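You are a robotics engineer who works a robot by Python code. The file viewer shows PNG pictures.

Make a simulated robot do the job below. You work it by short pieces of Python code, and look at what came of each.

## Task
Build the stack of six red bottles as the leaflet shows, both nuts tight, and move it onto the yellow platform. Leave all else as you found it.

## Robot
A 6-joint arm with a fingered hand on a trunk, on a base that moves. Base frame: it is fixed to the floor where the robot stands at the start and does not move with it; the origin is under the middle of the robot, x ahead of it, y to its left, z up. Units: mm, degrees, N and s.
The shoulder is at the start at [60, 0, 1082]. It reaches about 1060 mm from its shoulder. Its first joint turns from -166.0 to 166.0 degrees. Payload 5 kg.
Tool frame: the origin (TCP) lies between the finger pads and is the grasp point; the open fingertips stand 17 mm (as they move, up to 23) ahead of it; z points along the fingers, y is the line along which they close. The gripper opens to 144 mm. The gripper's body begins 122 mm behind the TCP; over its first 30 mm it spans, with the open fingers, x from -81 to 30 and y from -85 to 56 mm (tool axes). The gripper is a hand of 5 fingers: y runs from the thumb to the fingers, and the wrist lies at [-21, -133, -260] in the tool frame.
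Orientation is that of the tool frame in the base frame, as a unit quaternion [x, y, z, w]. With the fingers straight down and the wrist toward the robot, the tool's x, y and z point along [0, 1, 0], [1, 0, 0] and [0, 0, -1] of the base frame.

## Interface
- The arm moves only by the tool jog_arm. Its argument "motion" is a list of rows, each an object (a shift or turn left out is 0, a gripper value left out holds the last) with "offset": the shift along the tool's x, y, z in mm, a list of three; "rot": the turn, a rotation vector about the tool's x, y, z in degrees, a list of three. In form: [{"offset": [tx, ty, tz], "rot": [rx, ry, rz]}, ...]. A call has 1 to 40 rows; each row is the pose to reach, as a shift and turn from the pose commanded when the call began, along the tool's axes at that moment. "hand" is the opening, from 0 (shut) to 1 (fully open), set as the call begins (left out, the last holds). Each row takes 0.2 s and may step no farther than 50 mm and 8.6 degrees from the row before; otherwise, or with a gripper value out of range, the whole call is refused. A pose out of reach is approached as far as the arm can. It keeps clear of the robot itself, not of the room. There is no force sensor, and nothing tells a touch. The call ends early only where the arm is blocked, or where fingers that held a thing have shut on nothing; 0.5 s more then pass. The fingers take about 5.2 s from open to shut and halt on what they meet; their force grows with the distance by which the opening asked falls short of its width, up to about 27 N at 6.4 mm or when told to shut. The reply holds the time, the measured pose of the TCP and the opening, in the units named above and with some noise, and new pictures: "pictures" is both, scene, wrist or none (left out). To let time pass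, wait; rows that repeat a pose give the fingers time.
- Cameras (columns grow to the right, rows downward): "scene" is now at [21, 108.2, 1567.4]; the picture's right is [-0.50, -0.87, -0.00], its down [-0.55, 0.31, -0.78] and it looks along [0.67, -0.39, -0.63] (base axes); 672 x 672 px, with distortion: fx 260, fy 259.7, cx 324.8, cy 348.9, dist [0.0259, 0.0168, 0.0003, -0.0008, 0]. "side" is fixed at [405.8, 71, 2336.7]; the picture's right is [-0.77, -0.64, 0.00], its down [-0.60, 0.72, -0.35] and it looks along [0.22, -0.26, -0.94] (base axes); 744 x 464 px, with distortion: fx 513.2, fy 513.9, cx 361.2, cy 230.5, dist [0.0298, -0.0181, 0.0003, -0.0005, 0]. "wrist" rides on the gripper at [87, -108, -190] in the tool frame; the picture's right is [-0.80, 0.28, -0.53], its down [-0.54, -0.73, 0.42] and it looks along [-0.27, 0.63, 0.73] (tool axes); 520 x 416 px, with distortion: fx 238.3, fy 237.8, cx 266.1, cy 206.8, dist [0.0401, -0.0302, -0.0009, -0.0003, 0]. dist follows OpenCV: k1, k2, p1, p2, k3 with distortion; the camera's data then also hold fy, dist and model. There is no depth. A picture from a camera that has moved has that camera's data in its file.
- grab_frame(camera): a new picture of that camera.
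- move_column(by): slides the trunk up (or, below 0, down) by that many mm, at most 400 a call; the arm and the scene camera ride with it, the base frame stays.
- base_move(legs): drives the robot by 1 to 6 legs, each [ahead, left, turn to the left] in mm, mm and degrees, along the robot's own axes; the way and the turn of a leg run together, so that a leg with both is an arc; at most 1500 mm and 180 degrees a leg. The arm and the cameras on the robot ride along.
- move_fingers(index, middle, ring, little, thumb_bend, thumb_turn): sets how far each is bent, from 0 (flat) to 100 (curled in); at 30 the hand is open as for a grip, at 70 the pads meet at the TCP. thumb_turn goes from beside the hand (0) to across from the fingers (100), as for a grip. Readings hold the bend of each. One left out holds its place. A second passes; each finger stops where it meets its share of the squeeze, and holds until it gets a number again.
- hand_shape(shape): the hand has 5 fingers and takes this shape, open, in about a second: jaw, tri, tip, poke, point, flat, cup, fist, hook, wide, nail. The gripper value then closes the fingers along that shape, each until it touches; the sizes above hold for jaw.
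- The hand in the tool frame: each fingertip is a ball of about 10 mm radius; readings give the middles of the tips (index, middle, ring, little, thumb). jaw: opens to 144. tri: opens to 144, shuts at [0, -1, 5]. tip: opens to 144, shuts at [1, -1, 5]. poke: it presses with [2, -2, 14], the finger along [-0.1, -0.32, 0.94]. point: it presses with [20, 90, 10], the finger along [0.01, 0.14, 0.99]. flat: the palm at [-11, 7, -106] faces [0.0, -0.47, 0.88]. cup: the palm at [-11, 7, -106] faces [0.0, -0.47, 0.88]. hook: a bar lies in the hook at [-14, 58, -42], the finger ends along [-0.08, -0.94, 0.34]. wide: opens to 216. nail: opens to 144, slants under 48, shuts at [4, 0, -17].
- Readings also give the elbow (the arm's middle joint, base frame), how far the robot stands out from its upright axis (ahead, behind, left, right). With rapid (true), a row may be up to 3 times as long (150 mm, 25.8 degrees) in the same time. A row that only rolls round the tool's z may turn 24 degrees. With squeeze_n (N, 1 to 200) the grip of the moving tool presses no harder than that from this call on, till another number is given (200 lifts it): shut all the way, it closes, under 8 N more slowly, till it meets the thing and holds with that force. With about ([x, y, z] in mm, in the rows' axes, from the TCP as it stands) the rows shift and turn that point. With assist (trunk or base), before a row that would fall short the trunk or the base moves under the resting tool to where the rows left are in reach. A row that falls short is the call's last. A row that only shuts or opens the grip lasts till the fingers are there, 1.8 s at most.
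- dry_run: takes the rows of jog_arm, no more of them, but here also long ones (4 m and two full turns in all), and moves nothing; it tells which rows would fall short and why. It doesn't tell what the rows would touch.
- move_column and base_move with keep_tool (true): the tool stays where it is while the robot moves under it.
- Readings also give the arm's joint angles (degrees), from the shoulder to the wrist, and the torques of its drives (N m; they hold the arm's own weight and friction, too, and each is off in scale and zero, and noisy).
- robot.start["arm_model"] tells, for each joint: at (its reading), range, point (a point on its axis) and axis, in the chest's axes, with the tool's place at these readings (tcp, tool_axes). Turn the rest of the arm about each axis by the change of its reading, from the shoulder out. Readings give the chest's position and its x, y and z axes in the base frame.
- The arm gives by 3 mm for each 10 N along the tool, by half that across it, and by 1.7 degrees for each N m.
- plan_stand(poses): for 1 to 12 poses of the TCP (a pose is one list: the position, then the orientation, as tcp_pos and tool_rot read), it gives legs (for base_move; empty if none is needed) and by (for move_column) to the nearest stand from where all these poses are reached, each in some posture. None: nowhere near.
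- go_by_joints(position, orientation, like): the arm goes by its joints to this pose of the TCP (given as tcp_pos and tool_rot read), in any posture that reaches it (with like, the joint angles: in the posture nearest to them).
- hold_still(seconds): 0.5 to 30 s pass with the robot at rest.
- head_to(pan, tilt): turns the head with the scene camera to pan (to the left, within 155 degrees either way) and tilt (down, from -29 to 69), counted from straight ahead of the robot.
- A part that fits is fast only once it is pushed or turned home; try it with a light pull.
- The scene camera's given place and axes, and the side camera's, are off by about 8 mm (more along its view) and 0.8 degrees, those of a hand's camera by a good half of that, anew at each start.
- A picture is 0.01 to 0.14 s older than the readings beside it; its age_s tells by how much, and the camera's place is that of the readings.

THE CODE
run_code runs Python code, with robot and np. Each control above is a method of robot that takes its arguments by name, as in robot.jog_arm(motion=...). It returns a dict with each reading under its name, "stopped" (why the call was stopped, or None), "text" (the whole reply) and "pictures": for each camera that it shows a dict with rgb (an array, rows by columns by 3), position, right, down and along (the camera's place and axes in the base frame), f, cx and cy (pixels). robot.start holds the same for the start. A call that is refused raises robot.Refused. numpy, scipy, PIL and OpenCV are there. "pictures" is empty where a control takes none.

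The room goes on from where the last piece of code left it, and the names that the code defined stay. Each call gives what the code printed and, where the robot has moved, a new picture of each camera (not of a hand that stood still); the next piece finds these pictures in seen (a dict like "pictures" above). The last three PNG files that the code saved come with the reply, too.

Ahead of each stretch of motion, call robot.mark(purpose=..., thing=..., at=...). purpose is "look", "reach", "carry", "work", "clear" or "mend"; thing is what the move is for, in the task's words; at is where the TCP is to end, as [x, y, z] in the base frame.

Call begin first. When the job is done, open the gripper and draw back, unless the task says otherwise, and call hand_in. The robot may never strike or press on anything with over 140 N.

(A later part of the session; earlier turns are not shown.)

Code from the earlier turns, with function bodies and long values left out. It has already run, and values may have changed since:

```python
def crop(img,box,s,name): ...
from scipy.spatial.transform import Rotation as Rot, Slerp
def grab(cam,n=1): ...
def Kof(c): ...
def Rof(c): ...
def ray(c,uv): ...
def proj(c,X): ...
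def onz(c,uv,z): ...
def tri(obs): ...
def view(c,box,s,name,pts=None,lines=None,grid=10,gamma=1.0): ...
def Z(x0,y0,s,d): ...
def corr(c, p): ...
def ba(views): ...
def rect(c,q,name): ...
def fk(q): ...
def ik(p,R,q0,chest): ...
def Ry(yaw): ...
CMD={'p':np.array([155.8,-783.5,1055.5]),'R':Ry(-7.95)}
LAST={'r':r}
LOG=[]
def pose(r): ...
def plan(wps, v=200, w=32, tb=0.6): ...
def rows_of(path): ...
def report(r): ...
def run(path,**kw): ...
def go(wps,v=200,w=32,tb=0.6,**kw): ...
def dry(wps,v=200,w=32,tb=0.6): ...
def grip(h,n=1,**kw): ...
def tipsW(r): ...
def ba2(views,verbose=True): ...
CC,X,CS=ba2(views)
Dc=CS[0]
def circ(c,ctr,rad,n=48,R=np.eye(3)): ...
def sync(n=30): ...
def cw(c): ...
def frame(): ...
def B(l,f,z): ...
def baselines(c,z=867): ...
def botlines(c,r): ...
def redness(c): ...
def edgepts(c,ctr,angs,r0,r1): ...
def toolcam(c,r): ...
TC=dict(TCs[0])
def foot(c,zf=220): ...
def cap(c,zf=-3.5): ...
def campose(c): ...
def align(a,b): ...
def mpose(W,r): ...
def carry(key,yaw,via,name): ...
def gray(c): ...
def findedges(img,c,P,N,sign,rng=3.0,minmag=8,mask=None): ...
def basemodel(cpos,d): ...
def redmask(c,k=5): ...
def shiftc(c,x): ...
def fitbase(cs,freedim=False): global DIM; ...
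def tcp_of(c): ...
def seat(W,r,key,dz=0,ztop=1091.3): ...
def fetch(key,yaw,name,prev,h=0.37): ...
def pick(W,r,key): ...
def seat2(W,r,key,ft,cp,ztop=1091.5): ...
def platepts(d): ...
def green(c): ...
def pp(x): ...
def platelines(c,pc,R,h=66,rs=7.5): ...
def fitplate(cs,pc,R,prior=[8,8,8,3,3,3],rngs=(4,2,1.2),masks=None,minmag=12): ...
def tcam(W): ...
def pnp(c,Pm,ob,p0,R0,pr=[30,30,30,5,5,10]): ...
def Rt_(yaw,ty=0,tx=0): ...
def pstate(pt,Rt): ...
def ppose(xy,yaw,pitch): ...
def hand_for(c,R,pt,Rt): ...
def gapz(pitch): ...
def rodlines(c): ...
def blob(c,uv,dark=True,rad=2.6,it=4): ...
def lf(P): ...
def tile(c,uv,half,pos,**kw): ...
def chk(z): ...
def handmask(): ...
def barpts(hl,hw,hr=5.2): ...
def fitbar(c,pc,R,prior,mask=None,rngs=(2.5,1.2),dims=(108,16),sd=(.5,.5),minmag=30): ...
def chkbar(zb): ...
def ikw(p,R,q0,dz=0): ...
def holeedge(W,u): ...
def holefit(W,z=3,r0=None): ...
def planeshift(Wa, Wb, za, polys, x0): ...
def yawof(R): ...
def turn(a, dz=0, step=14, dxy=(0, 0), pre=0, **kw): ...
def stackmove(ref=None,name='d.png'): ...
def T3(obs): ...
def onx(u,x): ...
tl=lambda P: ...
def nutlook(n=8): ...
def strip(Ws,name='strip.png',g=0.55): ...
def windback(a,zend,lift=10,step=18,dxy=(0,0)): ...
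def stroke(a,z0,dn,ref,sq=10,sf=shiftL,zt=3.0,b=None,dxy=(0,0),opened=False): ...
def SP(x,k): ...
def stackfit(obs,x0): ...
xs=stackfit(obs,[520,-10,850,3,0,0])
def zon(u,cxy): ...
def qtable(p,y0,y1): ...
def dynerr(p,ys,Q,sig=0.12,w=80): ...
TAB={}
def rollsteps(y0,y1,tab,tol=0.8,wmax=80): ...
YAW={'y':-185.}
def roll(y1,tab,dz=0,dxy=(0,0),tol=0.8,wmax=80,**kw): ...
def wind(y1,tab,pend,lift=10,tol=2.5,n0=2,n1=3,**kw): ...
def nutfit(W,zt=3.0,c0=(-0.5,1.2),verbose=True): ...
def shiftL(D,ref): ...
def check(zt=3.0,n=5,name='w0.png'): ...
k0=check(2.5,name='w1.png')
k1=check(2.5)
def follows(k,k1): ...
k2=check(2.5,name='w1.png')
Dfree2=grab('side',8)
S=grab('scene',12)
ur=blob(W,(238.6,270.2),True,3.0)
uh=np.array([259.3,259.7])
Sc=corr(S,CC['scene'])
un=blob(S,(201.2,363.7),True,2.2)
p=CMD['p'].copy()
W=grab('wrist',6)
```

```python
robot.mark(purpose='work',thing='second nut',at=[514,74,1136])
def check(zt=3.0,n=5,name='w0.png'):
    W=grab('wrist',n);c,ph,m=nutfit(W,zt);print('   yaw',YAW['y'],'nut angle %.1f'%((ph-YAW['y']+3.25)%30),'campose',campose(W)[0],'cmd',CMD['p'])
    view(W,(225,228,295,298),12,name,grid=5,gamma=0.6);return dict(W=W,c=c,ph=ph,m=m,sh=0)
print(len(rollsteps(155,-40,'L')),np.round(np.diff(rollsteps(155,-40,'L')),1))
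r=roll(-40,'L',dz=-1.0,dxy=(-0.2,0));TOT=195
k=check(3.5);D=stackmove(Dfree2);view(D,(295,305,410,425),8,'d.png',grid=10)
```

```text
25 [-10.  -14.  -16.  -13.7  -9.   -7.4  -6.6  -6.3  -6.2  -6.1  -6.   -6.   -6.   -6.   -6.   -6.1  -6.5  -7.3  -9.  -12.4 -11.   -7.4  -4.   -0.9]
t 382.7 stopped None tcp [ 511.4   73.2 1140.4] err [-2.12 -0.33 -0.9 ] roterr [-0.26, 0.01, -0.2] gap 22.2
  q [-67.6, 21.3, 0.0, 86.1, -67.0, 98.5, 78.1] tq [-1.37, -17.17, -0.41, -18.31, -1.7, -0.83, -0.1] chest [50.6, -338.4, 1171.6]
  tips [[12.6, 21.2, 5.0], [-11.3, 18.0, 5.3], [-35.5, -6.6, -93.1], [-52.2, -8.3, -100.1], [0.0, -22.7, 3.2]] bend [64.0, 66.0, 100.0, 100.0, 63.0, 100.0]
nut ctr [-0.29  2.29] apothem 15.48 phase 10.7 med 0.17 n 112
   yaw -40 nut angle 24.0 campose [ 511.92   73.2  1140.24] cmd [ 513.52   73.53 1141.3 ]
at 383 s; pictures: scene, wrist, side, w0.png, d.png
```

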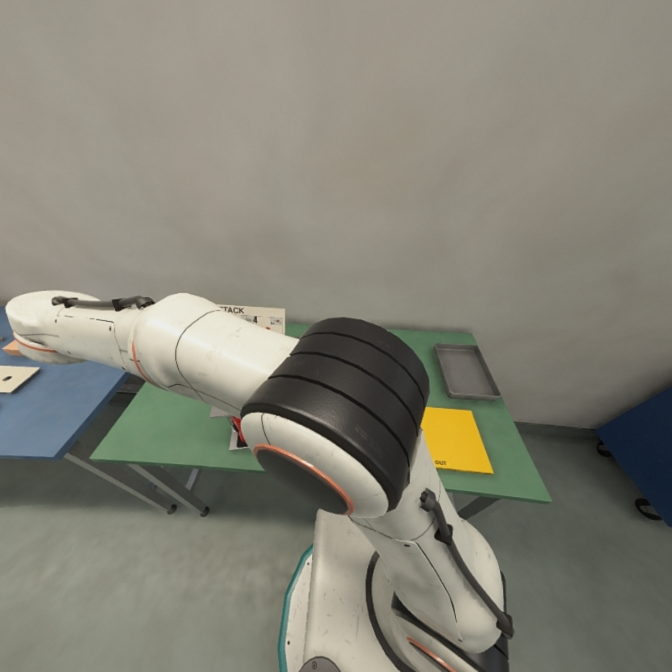

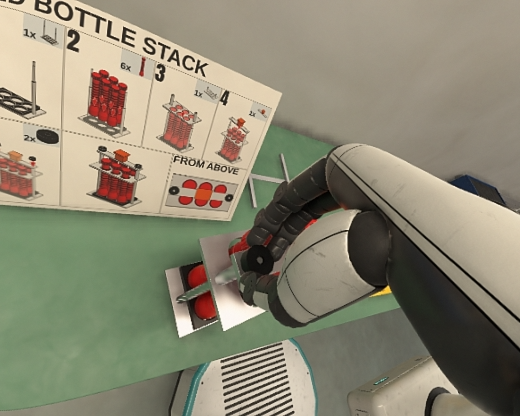

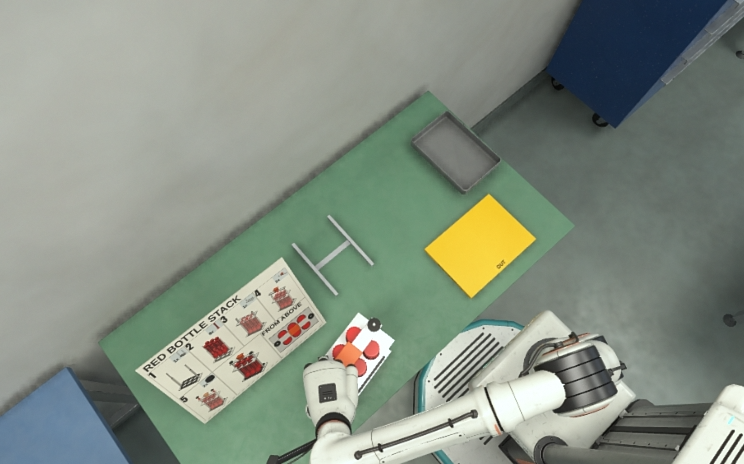

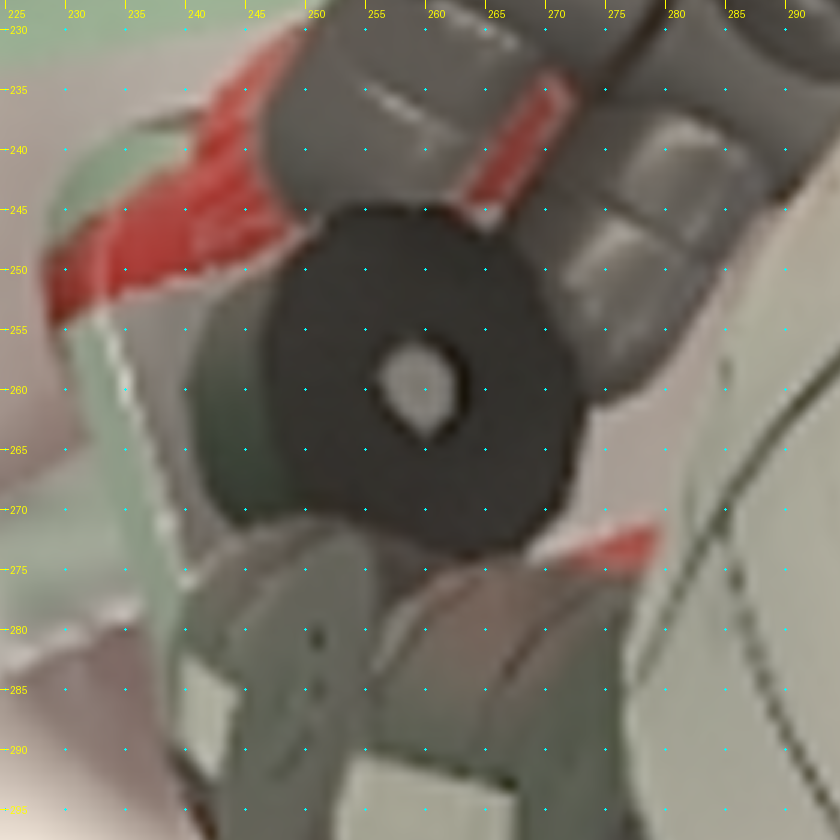

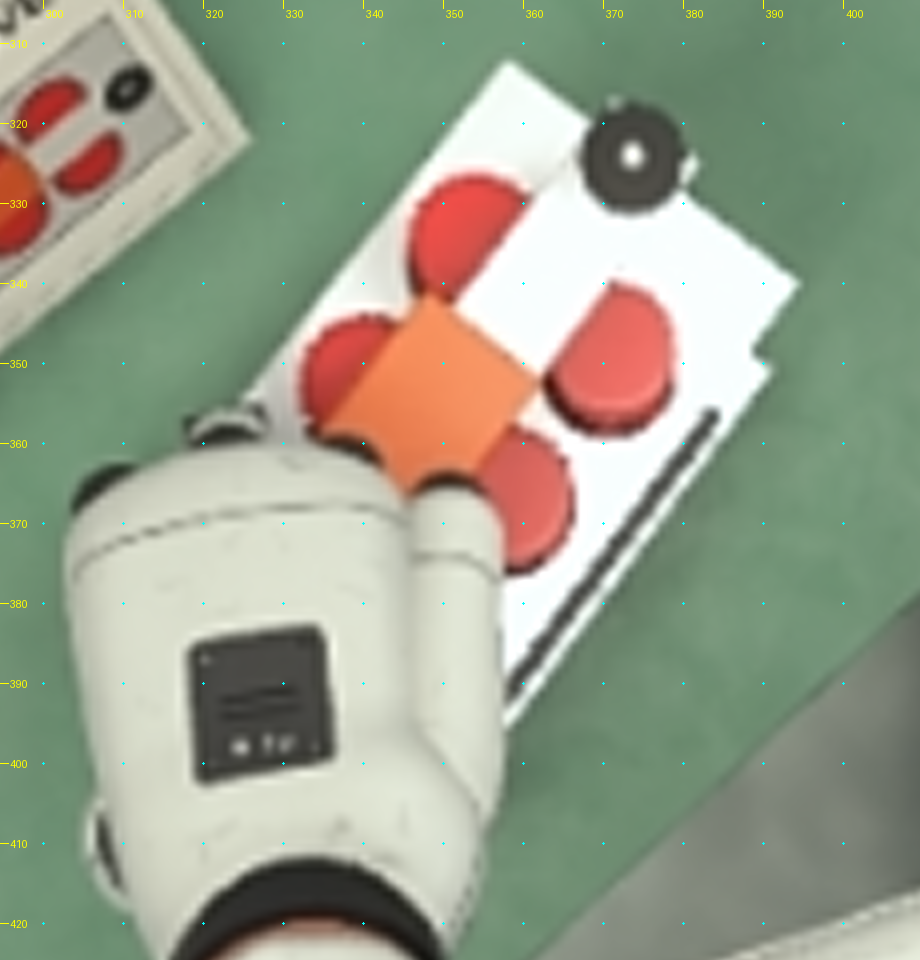

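```python
PL=CMD['p']+[0.3,-0.3,0]
def rollsteps(y0,y1,tab,tol=0.8,wmax=80):
    ys,Q,E,e=TAB[tab];m=np.linalg.norm(e,axis=1);sg=np.sign(y1-y0);y=y0;o=[];k=0
    while sg*(y1-y)>1e-6:
        mm=np.interp(y+sg*np.arange(-5,16,5),ys,m).max();d=0.2*min(wmax,80*np.sqrt(tol/mm));k+=1
        d=min(d,5*k,max(4,0.6*abs(y1-y)),abs(y1-y))
        if abs(y1-y)-d<1.5: d=abs(y1-y)
        y+=sg*d;o.append(y)
    return np.array(o)
def regripL():
    z=max(1136.5,1141.0-(TOT-195)*1.5/360)
    grip(0.29,1);wind(155,'L',[PL[0],PL[1],z],lift=10,tol=3.5)
    k=check(2.0,4,'w1.png')
    assert np.linalg.norm(k['c'][:2]-[-.5,1.5])<2.5 and k['m']<0.3,'nut not centred'
    grip(0.0,1,squeeze_n=10);return k
def strokeL():
    global TOT
    k0=regripL();roll(-40,'L',dz=-0.8,tol=1.0);TOT+=195
    k=check(2.0,4);print('TOTAL',TOT);KS.extend([k0,k])
    assert abs((k['ph']-k0['ph']+15)%30-15)<6 and np.linalg.norm((k['c']-k0['c'])[:2])<2.5,'slip'
KS=[]
_rep=report
def report(r):
    p,R=pose(r);print('t',r['time_s'],r['stopped'],'err',np.round(p-CMD['p'],1),'rot',np.round(np.degrees(Rot.from_matrix(R@CMD['R'].T).as_rotvec()),2).tolist(),'gap',r['finger_gap'],'tq',r['joint torques'])
try:
    for i in range(3): strokeL()
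finally: 
    if KS: strip([k['W'] for k in KS])
```

```text
t 384.0 None err [-0.5  0.5 -2.8] rot [-0.26, 0.01, -0.05] gap 42.4 tq [0.28, -18.67, -0.33, -20.76, -2.45, -0.51, -0.14]
t 387.9 None err [-1.2  1.8 -3.5] rot [-0.22, 0.13, 0.09] gap 42.7 tq [-0.58, -22.32, -0.35, -19.76, 1.9, 2.78, 0.01]
nut ctr [-1.28  2.91] apothem 15.72 phase 25.4 med 0.14 n 111
   yaw 155 nut angle 23.6 campose [ 514.44   74.4  1137.05] cmd [ 513.82   73.23 1141.  ]
t 389.6 None err [-1.2  1.8 -3. ] rot [-0.22, 0.13, -0.07] gap 22.5 tq [-0.04, -22.74, -0.17, -19.06, 1.85, 2.48, -0.04]
t 394.4 None err [-1.   1.1 -3.3] rot [-0.06, -0.41, -0.05] gap 22.5 tq [0.56, -19.41, -0.29, -21.93, -2.88, -0.62, -0.05]
nut ctr [-1.62  2.96] apothem 15.68 phase 23.6 med 0.13 n 117
   yaw -40 nut angle 6.9 campose [ 512.     73.92 1138.45] cmd [ 513.82   73.23 1140.2 ]
TOTAL 390
t 396.1 None err [-0.9  0.9 -3. ] rot [-0.21, -0.1, 0.05] gap 40.8 tq [-0.47, -18.92, -0.25, -20.19, -2.44, -0.53, -0.08]
t 400.1 None err [-0.4  0.6 -3. ] rot [-0.19, -0.12, -0.07] gap 41.0 tq [-0.26, -22.55, -0.42, -19.97, 1.84, 2.77, -0.08]
nut ctr [-0.98  2.91] apothem 15.73 phase 8.5 med 0.14 n 113
   yaw 155 nut angle 6.8 campose [ 514.9    74.23 1138.13] cmd [ 513.82   73.23 1140.19]
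t 402.4 None err [-0.3  0.2 -2.7] rot [-0.19, -0.12, -0.16] gap 22.5 tq [-1.44, -23.51, -0.14, -19.81, 2.65, 3.52, -0.04]
t 407.9 None err [-1.1  1.6 -2.8] rot [-0.2, 0.16, 0.05] gap 20.9 tq [0.95, -18.57, -0.2, -21.94, -3.01, -1.22, 0.0]
nut ctr [-1.46  3.56] apothem 15.67 phase 6.1 med 0.14 n 119
   yaw -40 nut angle 19.4 campose [ 512.21   75.15 1136.5 ] cmd [ 513.82   73.23 1139.39]
TOTAL 585
t 409.6 None err [-0.4  0.9 -2.2] rot [-0.26, 0.01, -0.1] gap 39.5 tq [-0.2, -19.3, -0.15, -20.47, -2.42, -0.48, -0.08]
t 413.6 None err [-0.5  0.4 -2.2] rot [-0.41, 0.01, -0.16] gap 39.5 tq [0.08, -22.34, -0.3, -20.05, 1.89, 2.78, -0.05]
nut ctr [-1.04  2.37] apothem 15.67 phase 21.2 med 0.09 n 112
   yaw 155 nut angle 19.4 campose [ 513.34   74.03 1137.43] cmd [ 513.82   73.23 1139.38]
t 415.9 None err [-0.3  1.  -1.5] rot [-0.41, 0.01, -0.16] gap 21.3 tq [-1.08, -23.62, -0.47, -19.38, 2.57, 3.55, 0.01]
time_s: 419.5
tcp_pos: [512.9, 73.8, 1138.6]
tool_rot: [0.502, 0.865, -0.001, -0.001]
finger_gap: 6.5
shape: tri
bend: [71.0, 70.0, 100.0, 100.0, 68.0, 100.0]
fingertips: [[11.0, 7.6, 4.5], [-12.1, 9.8, 4.3], [-36.1, -5.9, -93.8], [-52.8, -7.3, -99.8], [-1.9, -4.6, 0.6]]
joint angles: [-56.2, 2.6, 0.0, 110.3, -29.9, 38.4, 22.0]
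joint torques: [-1.93, -15.28, -0.08, -22.72, -0.13, -2.38, 0.04]
elbow: [147.3, -306.3, 1524.3]
joints allow a turn about the tool's z of: [130.0, -10.0]
trunk travel left (down, up): [-581.0, 9.0]
robot x, y, heading: [49.6, -341.5, -7.9]
stands out: [482.0, 319.0, 531.0, 319.0]
chest position: [50.6, -338.7, 1171.9]
chest axes: [[0.9904, -0.1383, -0.0006], [0.1383, 0.9904, -0.0013], [0.0008, 0.0012, 1.0]]
head pan, tilt: [4.9, 44.9]
stopped in row 14: the held thing left the tool; the commanded pose is now the measured one
t 419.5 stopped in row 14: the held thing left the tool; the commanded pose is now the measured one err [0. 0. 0.] rot [0.0, 0.0, 0.0] gap 6.5 tq [-1.93, -15.28, -0.08, -22.72, -0.13, -2.38, 0.04]
nut ctr [-2.94  1.63] apothem 14.32 phase 22.6 med 1.35 n 52
   yaw -40 nut angle 5.9 campose [ 513.15   72.47 1138.67] cmd [ 512.9   73.8 1138.6]
TOTAL 780
at 420 s; pictures: scene, wrist, side, w1.png, w0.png, strip.png
```

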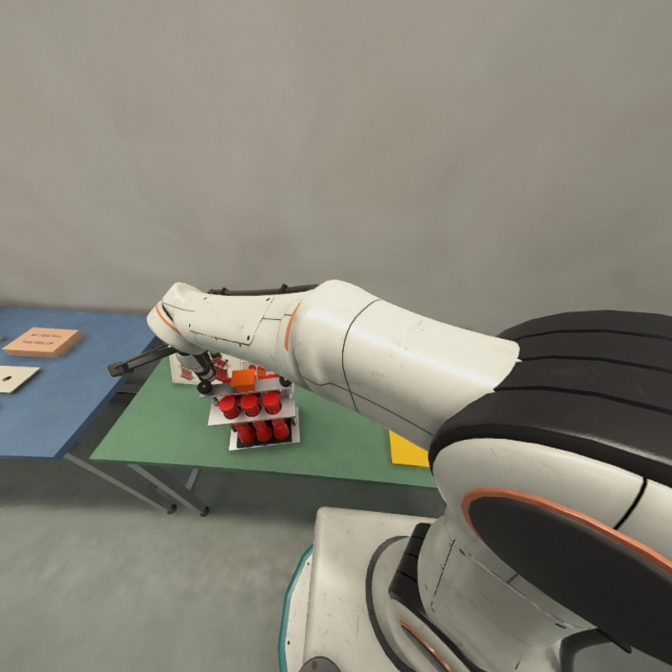

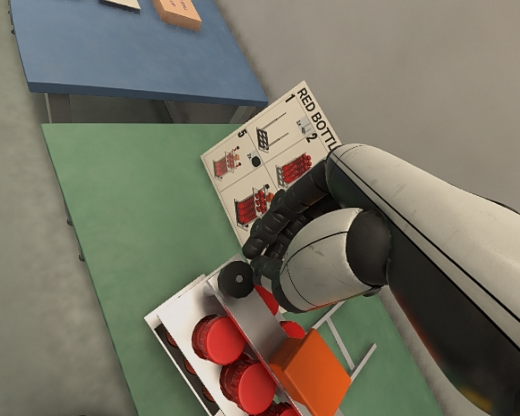

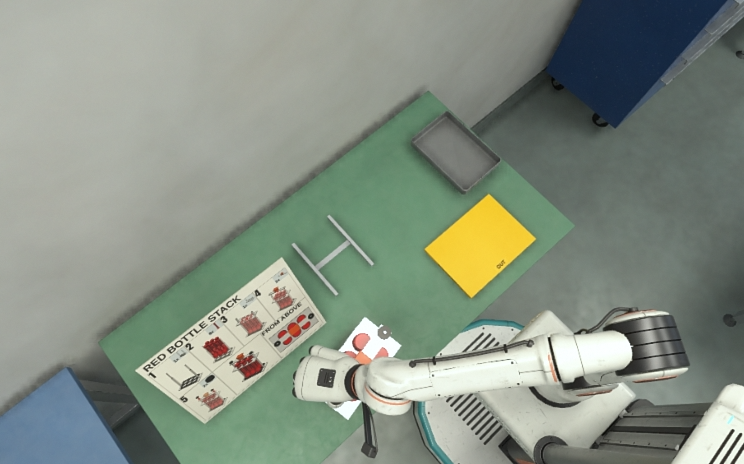

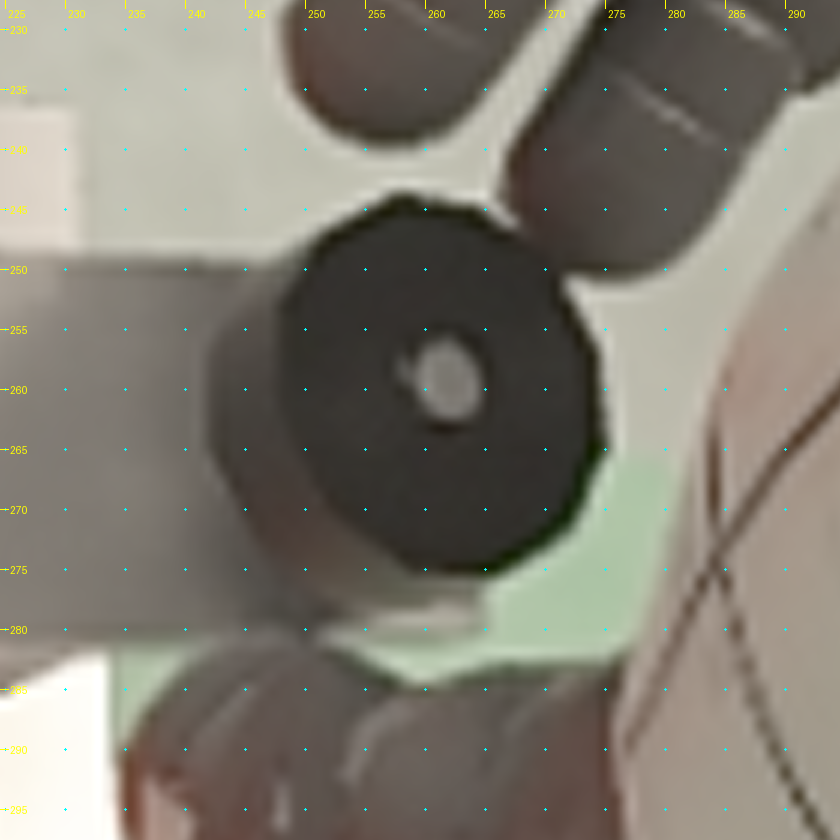

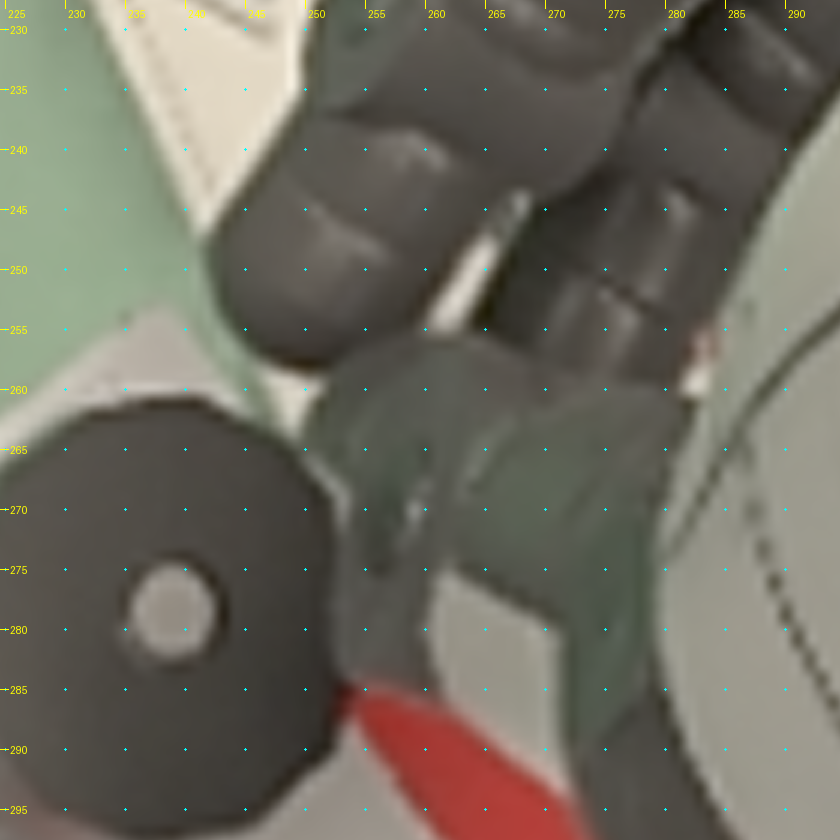

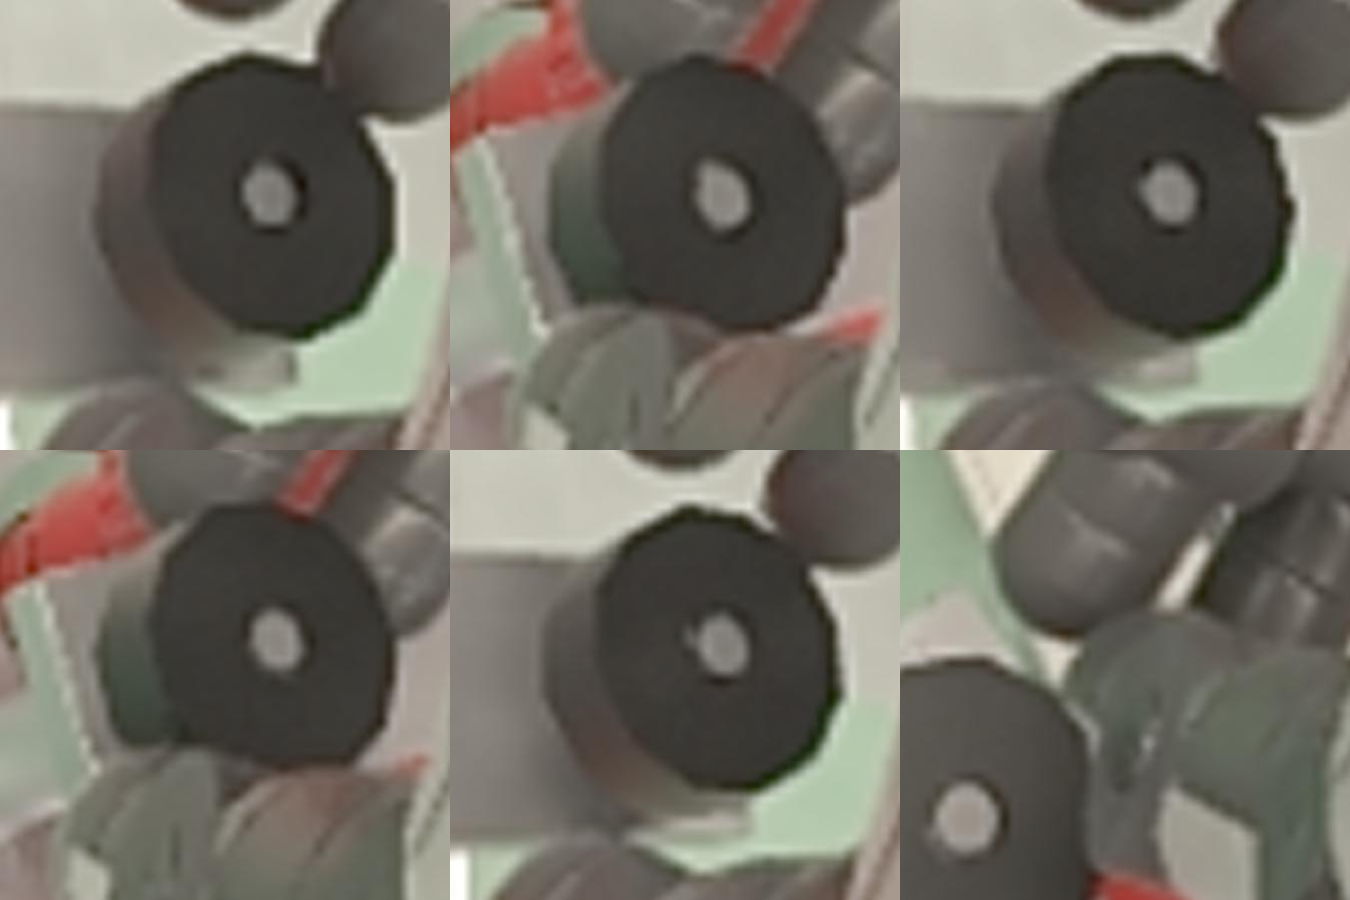

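```python
YAW['y']=yawof(CMD['R']);print(YAW)
W=grab('wrist',8);S=grab('scene',10);D=grab('side',8);Wt,St,Dt=W,S,D
view(W,(135,230,385,416),4.5,'w.png',grid=10,gamma=0.8)
view(S,(185,340,310,460),8,'s.png',grid=10,gamma=0.8)
view(D,(310,305,420,425),8,'d.png',grid=10)
```

```text
{'y': np.float64(29.742856357097256)}
at 420 s; pictures: w.png, s.png, d.png
```

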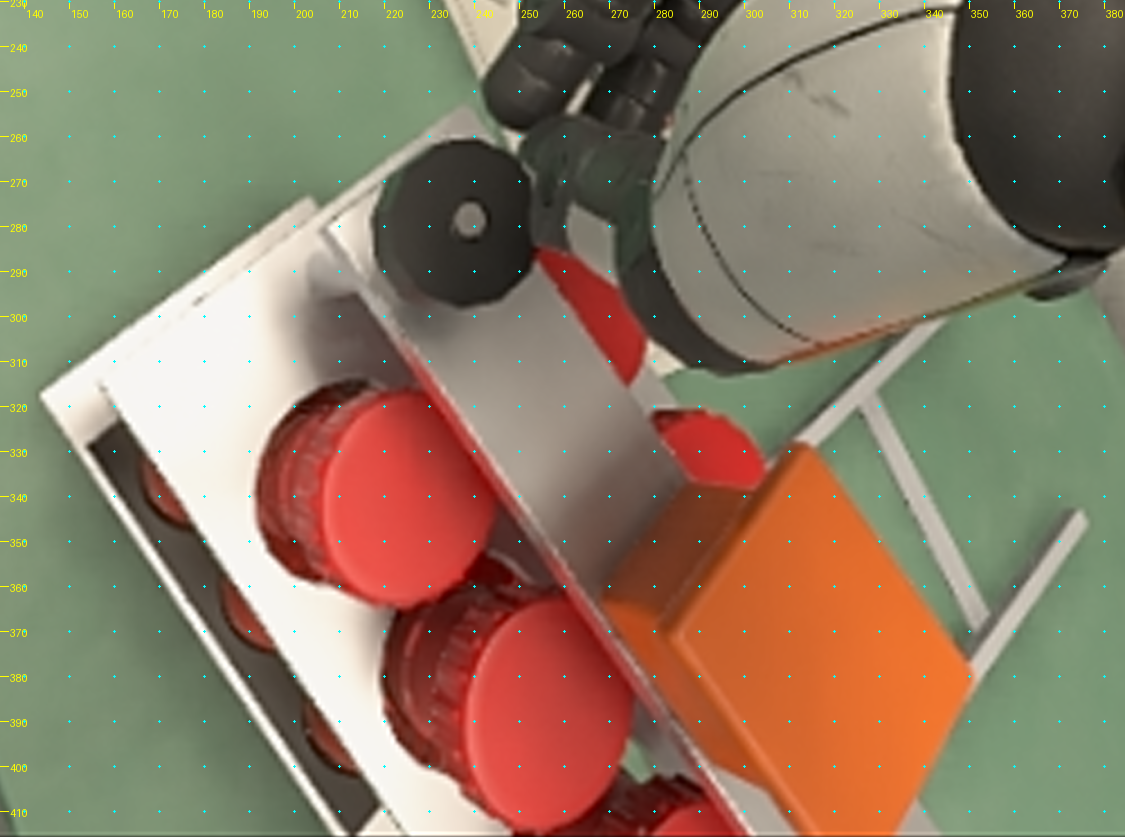

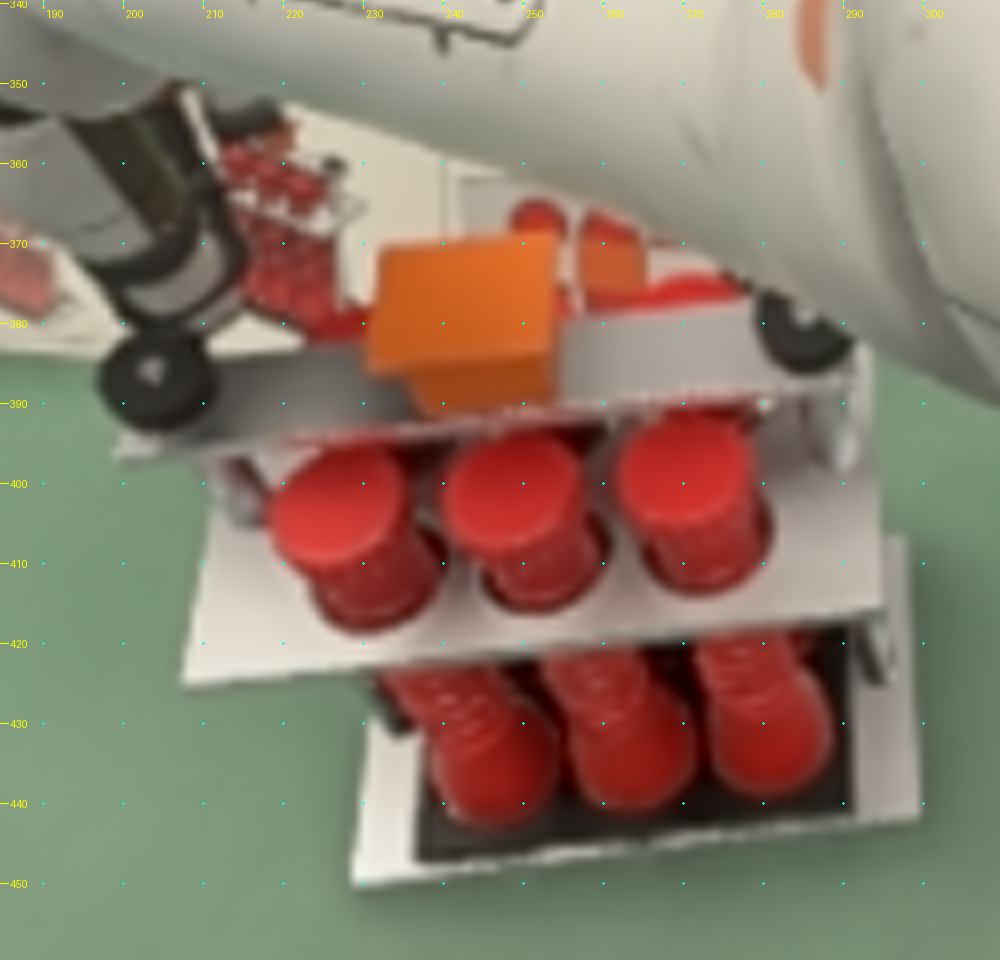

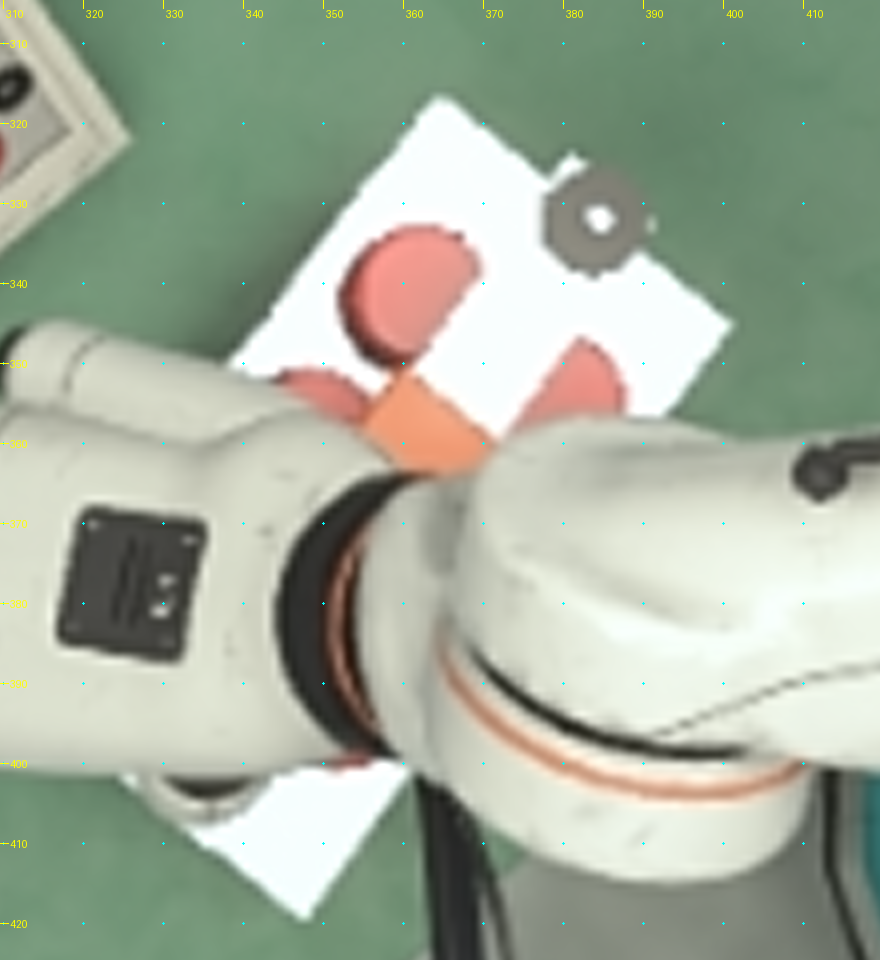

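```python
c=cw(Wt);Sc=corr(St,CC['scene'])
obs=[(c,dict(bNL=(143.7,317),bFL=(204,273),pFL=(238,252.7),pNL=(157,315),aNL=(207,280.5),hFL=(313,327.5),hFR=(351,378),hNL=(284.5,370.5))),
(Sc,dict(bNL=(228.7,450),bNR=(299.7,441.5),bFR=(298,406.5),pNL=(207.3,425),pNR=(294.8,415),rR=(285,378),rL=(203.5,385.6),aNL=(198.8,396),hNL=(230.4,386),hFL=(232.2,370.5),hNR=(253.8,383.7))),
(Dc,dict(pFR=(364.7,316.5),pNR=(401.2,345),pNL=(347.7,419.5),rR=(384.7,331.9),hFR=(360.7,350.5)))]
xt=stackfit(obs,xs+[0,0,0,0,-5,0]);pw,Rw=campose(Wt);print('nut in tool',Rw.T@(SP(xt,'rL')-pw))
bf=np.array([np.cos(np.radians(xt[3])),np.sin(np.radians(xt[3])),0]);p=CMD['p'].copy()
robot.mark(purpose='mend',thing='tilted stack',at=[float(x) for x in p+37*bf+[0,0,24]])
r=go([(p+37*bf+[0,0,-2],None,20),(p+37*bf+[0,0,24],None,60)],tb=0.4)
W=grab('wrist',8);D=stackmove(Dfree2);view(W,(180,255,270,345),10,'w.png',grid=5,gamma=0.6)
```

```text
pose [516.19, -19.45, 857.94, 3.59, -6.22, -0.29] rms 0.74
nut in tool [ 18.31 -28.71  -4.61]
t 423.5 None err [ 0.6 -1.4 -1.1] rot [-0.06, -0.1, 0.0] gap 0.0 tq [0.01, -15.83, -0.28, -23.63, -0.64, -2.67, -0.04]
at 424 s; pictures: scene, wrist, side, d.png, w.png
```

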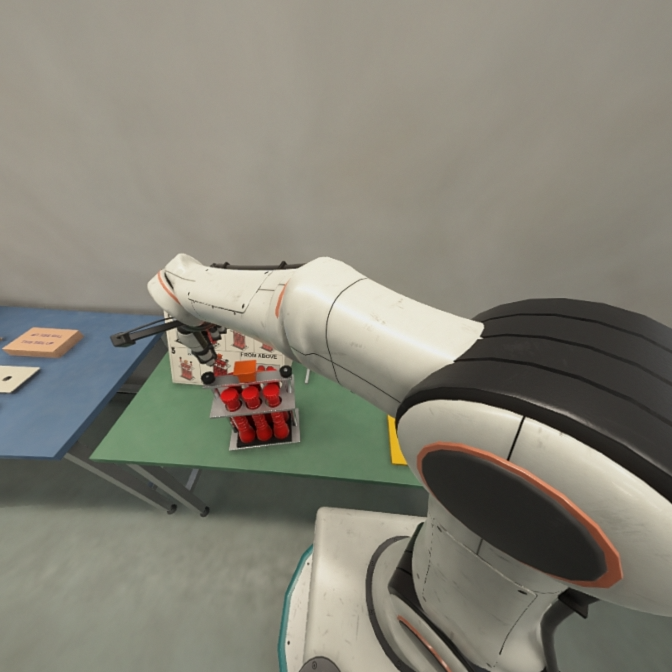

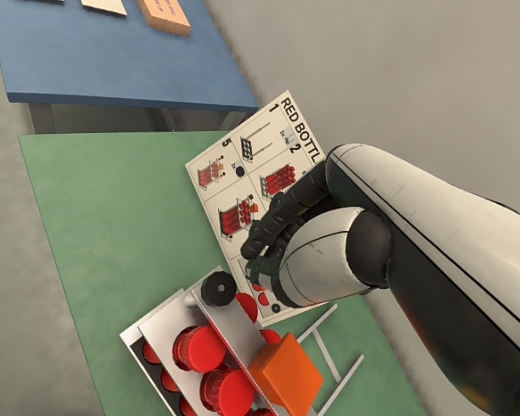

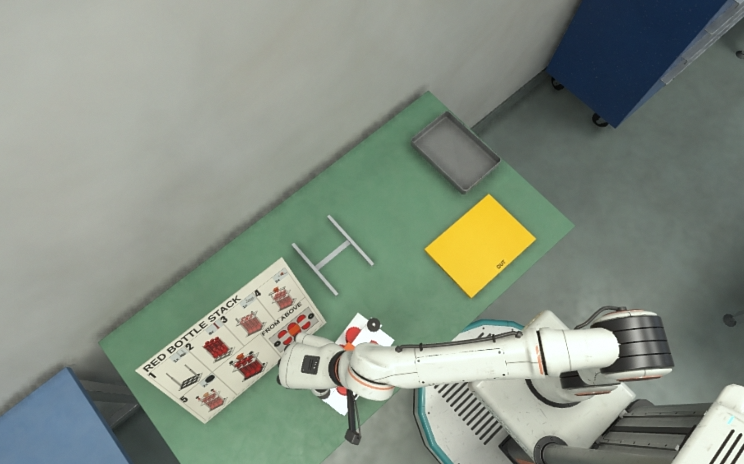

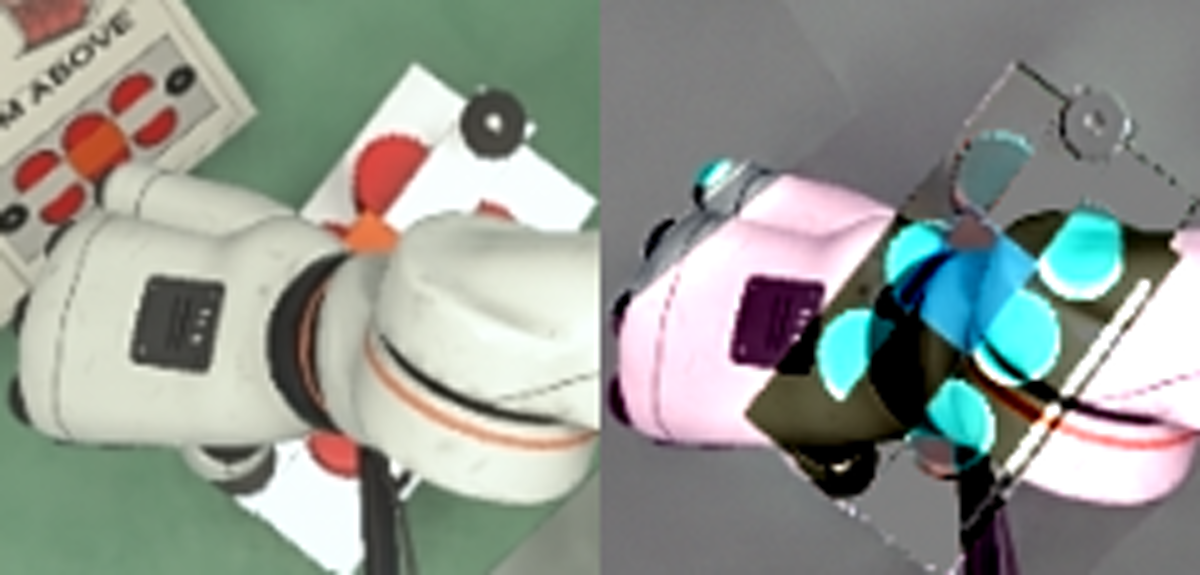

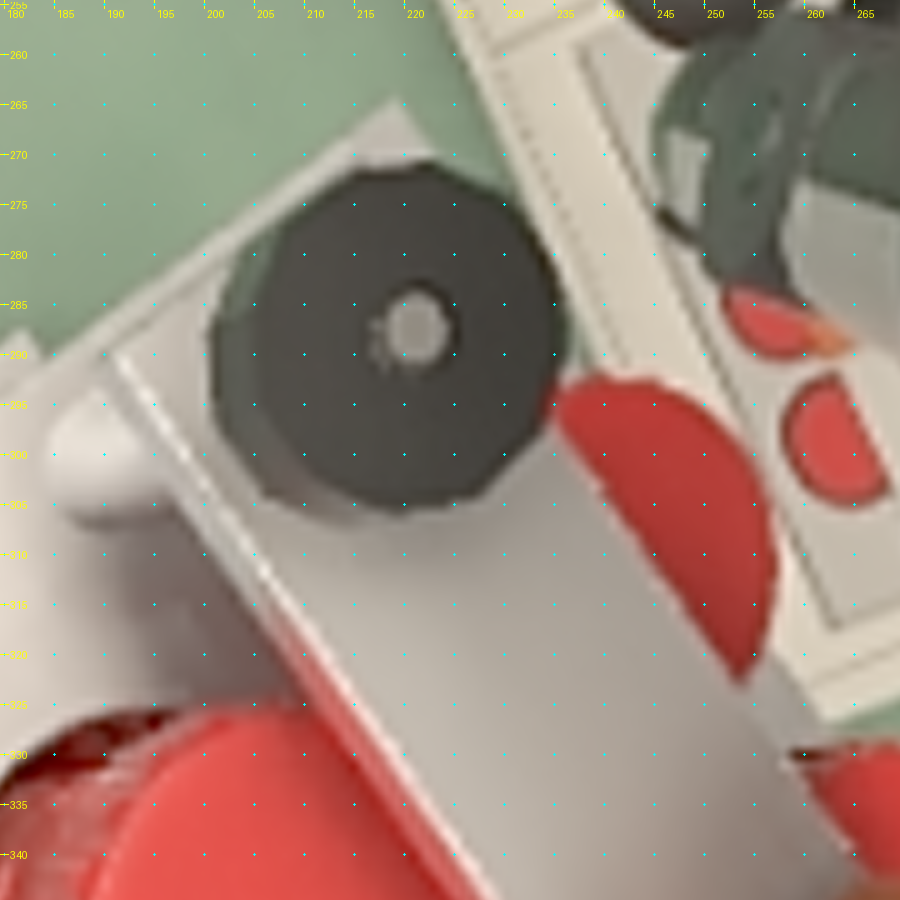

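```python
Wa=grab('wrist',12);zt=campose(Wa)[0][2]-1135.2;c0=onz(TC,(220.5,288),zt);cN,ph,_=nutfit(Wa,zt,c0[:2]);print(zt,'angle',(ph-yawof(pose(LAST['r'])[1])+3.4)%30,'rod out',zt-zon((221.3,287.4),cN)[0])
for k in KS[:5]: u=blob(k['W'],proj(TC,k['c']),False,4.2);print(round(k['c'][2]-zon(u,k['c'])[0],1),end=' ')
print()
for p,R,r in LOG[-15:]: print(r['time_s'],round(yawof(R)),r['fingertips'][0],r['fingertips'][1],r['fingertips'][4],r['bend'],r['joint torques'])
```

```text
nut ctr [ 18.15 -32.41] apothem 15.65 phase 10.4 med 0.16 n 106
26.269240193152427 angle 14.105425963345406 rod out 0.9692401931524266
-1.4 -0.8 -0.6 -0.2 0.0 
377.3 155 [11.9, 19.4, 4.7] [-12.2, 18.1, 6.3] [0.0, -22.7, 3.2] [64.0, 65.0, 100.0, 100.0, 63.0, 100.0] [-1.13, -21.22, -0.11, -16.96, 1.69, 2.81, 0.06]
382.7 -40 [12.6, 21.2, 5.0] [-11.3, 18.0, 5.3] [0.0, -22.7, 3.2] [64.0, 66.0, 100.0, 100.0, 63.0, 100.0] [-1.37, -17.17, -0.41, -18.31, -1.7, -0.83, -0.1]
384.0 -40 [12.0, 31.4, 5.4] [-12.2, 30.9, 4.5] [0.3, -33.0, 3.9] [59.0, 58.0, 98.0, 97.0, 58.0, 100.0] [0.28, -18.67, -0.33, -20.76, -2.45, -0.51, -0.14]
387.9 155 [12.0, 31.4, 5.4] [-12.2, 30.9, 4.5] [0.3, -33.0, 3.9] [59.0, 58.0, 95.0, 96.0, 58.0, 100.0] [-0.58, -22.32, -0.35, -19.76, 1.9, 2.78, 0.01]
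389.6 155 [11.9, 21.5, 5.1] [-12.0, 20.1, 6.4] [0.4, -24.3, 4.7] [64.0, 64.0, 98.0, 99.0, 63.0, 100.0] [-0.04, -22.74, -0.17, -19.06, 1.85, 2.48, -0.04]
394.4 -40 [12.0, 20.0, 6.0] [-12.8, 19.9, 5.3] [0.4, -24.3, 4.7] [64.0, 65.0, 100.0, 100.0, 63.0, 100.0] [0.56, -19.41, -0.29, -21.93, -2.88, -0.62, -0.05]
396.1 -40 [12.2, 30.8, 5.7] [-11.6, 30.5, 6.2] [0.6, -32.9, 4.5] [58.0, 58.0, 96.0, 96.0, 59.0, 100.0] [-0.47, -18.92, -0.25, -20.19, -2.44, -0.53, -0.08]
400.1 155 [12.2, 30.8, 5.7] [-11.6, 30.5, 6.2] [0.6, -32.9, 4.5] [58.0, 58.0, 95.0, 96.0, 59.0, 100.0] [-0.26, -22.55, -0.42, -19.97, 1.84, 2.77, -0.08]
402.4 155 [12.0, 20.1, 5.2] [-12.6, 21.9, 6.1] [0.4, -24.7, 4.3] [64.0, 64.0, 100.0, 100.0, 64.0, 100.0] [-1.44, -23.51, -0.14, -19.81, 2.65, 3.52, -0.04]
407.9 -40 [13.1, 19.4, 5.2] [-12.6, 21.9, 6.1] [1.5, -22.7, 4.6] [65.0, 64.0, 100.0, 100.0, 64.0, 100.0] [0.95, -18.57, -0.2, -21.94, -3.01, -1.22, 0.0]
409.6 -40 [12.9, 31.0, 5.7] [-13.1, 31.0, 6.0] [0.7, -32.6, 4.7] [58.0, 58.0, 96.0, 96.0, 59.0, 100.0] [-0.2, -19.3, -0.15, -20.47, -2.42, -0.48, -0.08]
413.6 155 [12.9, 31.0, 5.7] [-13.1, 31.0, 6.0] [0.7, -32.6, 4.7] [58.0, 58.0, 95.0, 96.0, 59.0, 100.0] [0.08, -22.34, -0.3, -20.05, 1.89, 2.78, -0.05]
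415.9 155 [12.2, 19.8, 5.6] [-12.3, 19.7, 4.9] [-0.9, -23.4, 3.9] [64.0, 65.0, 100.0, 100.0, 64.0, 100.0] [-1.08, -23.62, -0.47, -19.38, 2.57, 3.55, 0.01]
419.5 30 [11.0, 7.6, 4.5] [-12.1, 9.8, 4.3] [-1.9, -4.6, 0.6] [71.0, 70.0, 100.0, 100.0, 68.0, 100.0] [-1.93, -15.28, -0.08, -22.72, -0.13, -2.38, 0.04]
423.5 30 [13.3, 6.2, 4.9] [-12.0, 4.9, 4.9] [0.5, -9.1, 3.6] [71.0, 71.0, 99.0, 100.0, 70.0, 100.0] [0.01, -15.83, -0.28, -23.63, -0.64, -2.67, -0.04]
at 424 s; pictures: none, as the robot has not moved
```

```python
PL=PL+[-0.7,0.6,0];PL[2]=1138.7
robot.mark(purpose='mend',thing='second nut',at=[float(x) for x in PL])
p=CMD['p'].copy()
r=go([(PL+[0,0,27],Ry(70)),(PL+[0,0,22],Ry(150)),(PL+[0,0,14],Ry(155),50),(PL,None,50)],v=60,w=41,tb=0.4,hand=0.29,squeeze_n=200);YAW['y']=155.
k0=check(2.0,4,'w1.png');assert np.linalg.norm(k0['c'][:2]-[-.5,1.5])<2.5 and k0['m']<0.3
r=grip(0.14,1);print(r['fingertips'])
k1=check(2.0,4)
robot.mark(purpose='work',thing='second nut',at=[513,74,1136])
r=roll(141,'L');print(r['fingertips']);k2=check(2.0,4);strip([k0['W'],k1['W'],k2['W']])
```

```text
t 427.7 None err [ 0.3 -0.7 -0.6] rot [0.03, -0.25, 0.09] gap 43.4 tq [0.23, -22.62, -0.31, -19.39, 2.05, 2.64, -0.08]
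nut ctr [-2.03  4.4 ] apothem 15.55 phase 16.6 med 0.12 n 110
   yaw 155.0 nut angle 14.8 campose [ 514.15   72.62 1136.68] cmd [ 513.12   73.83 1138.7 ]
Traceback (most recent call last):
  File "code136", line 5, in <module>
    k0=check(2.0,4,'w1.png');assert np.linalg.norm(k0['c'][:2]-[-.5,1.5])<2.5 and k0['m']<0.3
                                    ^^^^^^^^^^^^^^^^^^^^^^^^^^^^^^^^^^^^^^^^^^^^^^^^^^^^^^^^^
AssertionError
at 428 s; pictures: scene, wrist, side, w1.png
```

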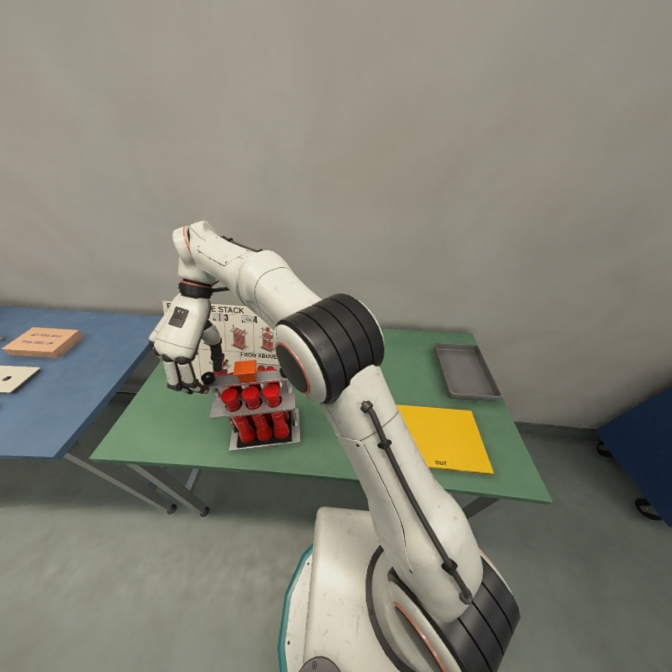

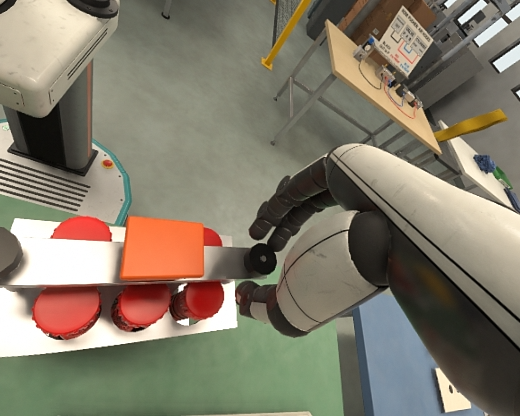

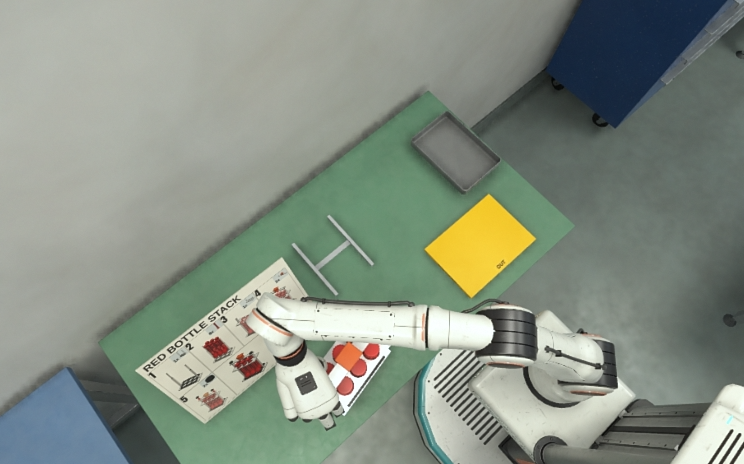

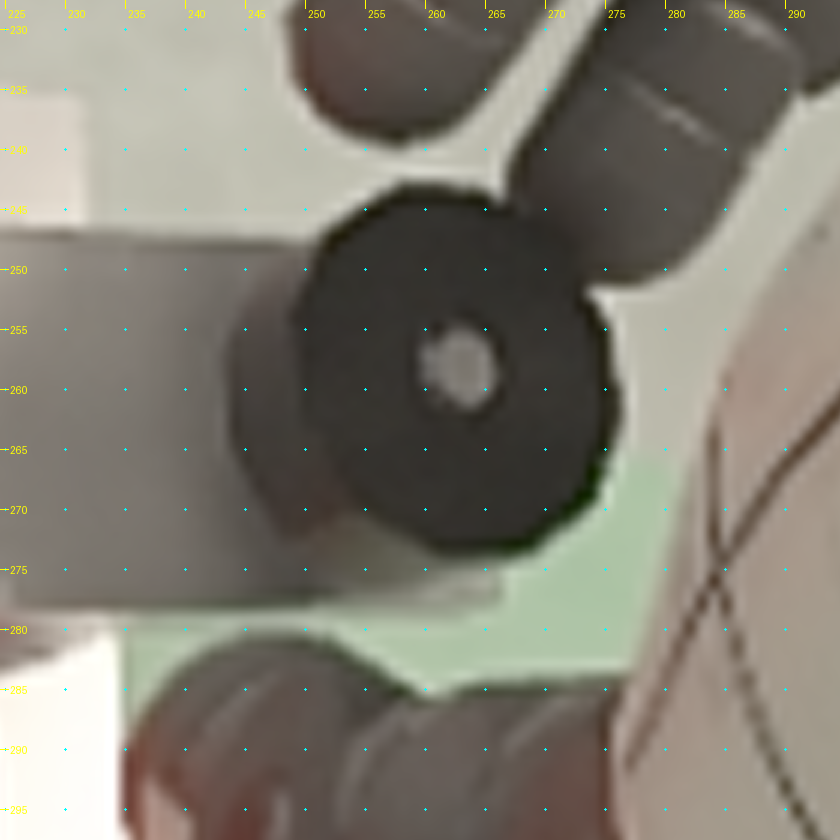

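```python
PL=PL+[-1.25,1.35,0]
r=run([(PL,CMD['R'])]*5,hand=0.14);print(r['fingertips'])
k1=check(2.0,4)
robot.mark(purpose='work',thing='second nut',at=[512,75,1136])
r=roll(141,'L');print(r['fingertips']);k2=check(2.0,4);strip([k0['W'],k1['W'],k2['W']])
```

```text
t 429.2 None err [ 0.8 -1.9 -1.4] rot [-0.04, -0.16, 0.09] gap 24.0 tq [-1.39, -22.81, -0.39, -19.37, 2.44, 3.47, -0.03]
[[11.0, 21.0, 5.4], [-13.1, 19.0, 5.1], [-34.2, -10.3, -86.1], [-51.4, -10.2, -94.5], [-0.4, -21.6, 3.5]]
nut ctr [-0.89  3.5 ] apothem 15.61 phase 18.1 med 0.19 n 117
   yaw 155.0 nut angle 16.3 campose [ 513.88   72.84 1137.08] cmd [ 511.87   75.18 1138.7 ]
t 430.4 None err [ 0.5 -1.7 -1.2] rot [0.0, 0.0, 0.08] gap 23.8 tq [-1.69, -21.53, -0.35, -20.32, 2.73, 2.18, -0.19]
[[11.0, 21.0, 5.4], [-13.0, 19.9, 5.6], [-35.5, -7.1, -94.0], [-53.3, -7.8, -100.5], [-0.5, -21.9, 4.1]]
nut ctr [-0.56  3.03] apothem 15.56 phase 13.8 med 0.19 n 100
   yaw 141 nut angle 26.0 campose [ 513.99   74.2  1137.56] cmd [ 511.87   75.18 1138.7 ]
at 430 s; pictures: scene, wrist, side, w0.png, strip.png
```

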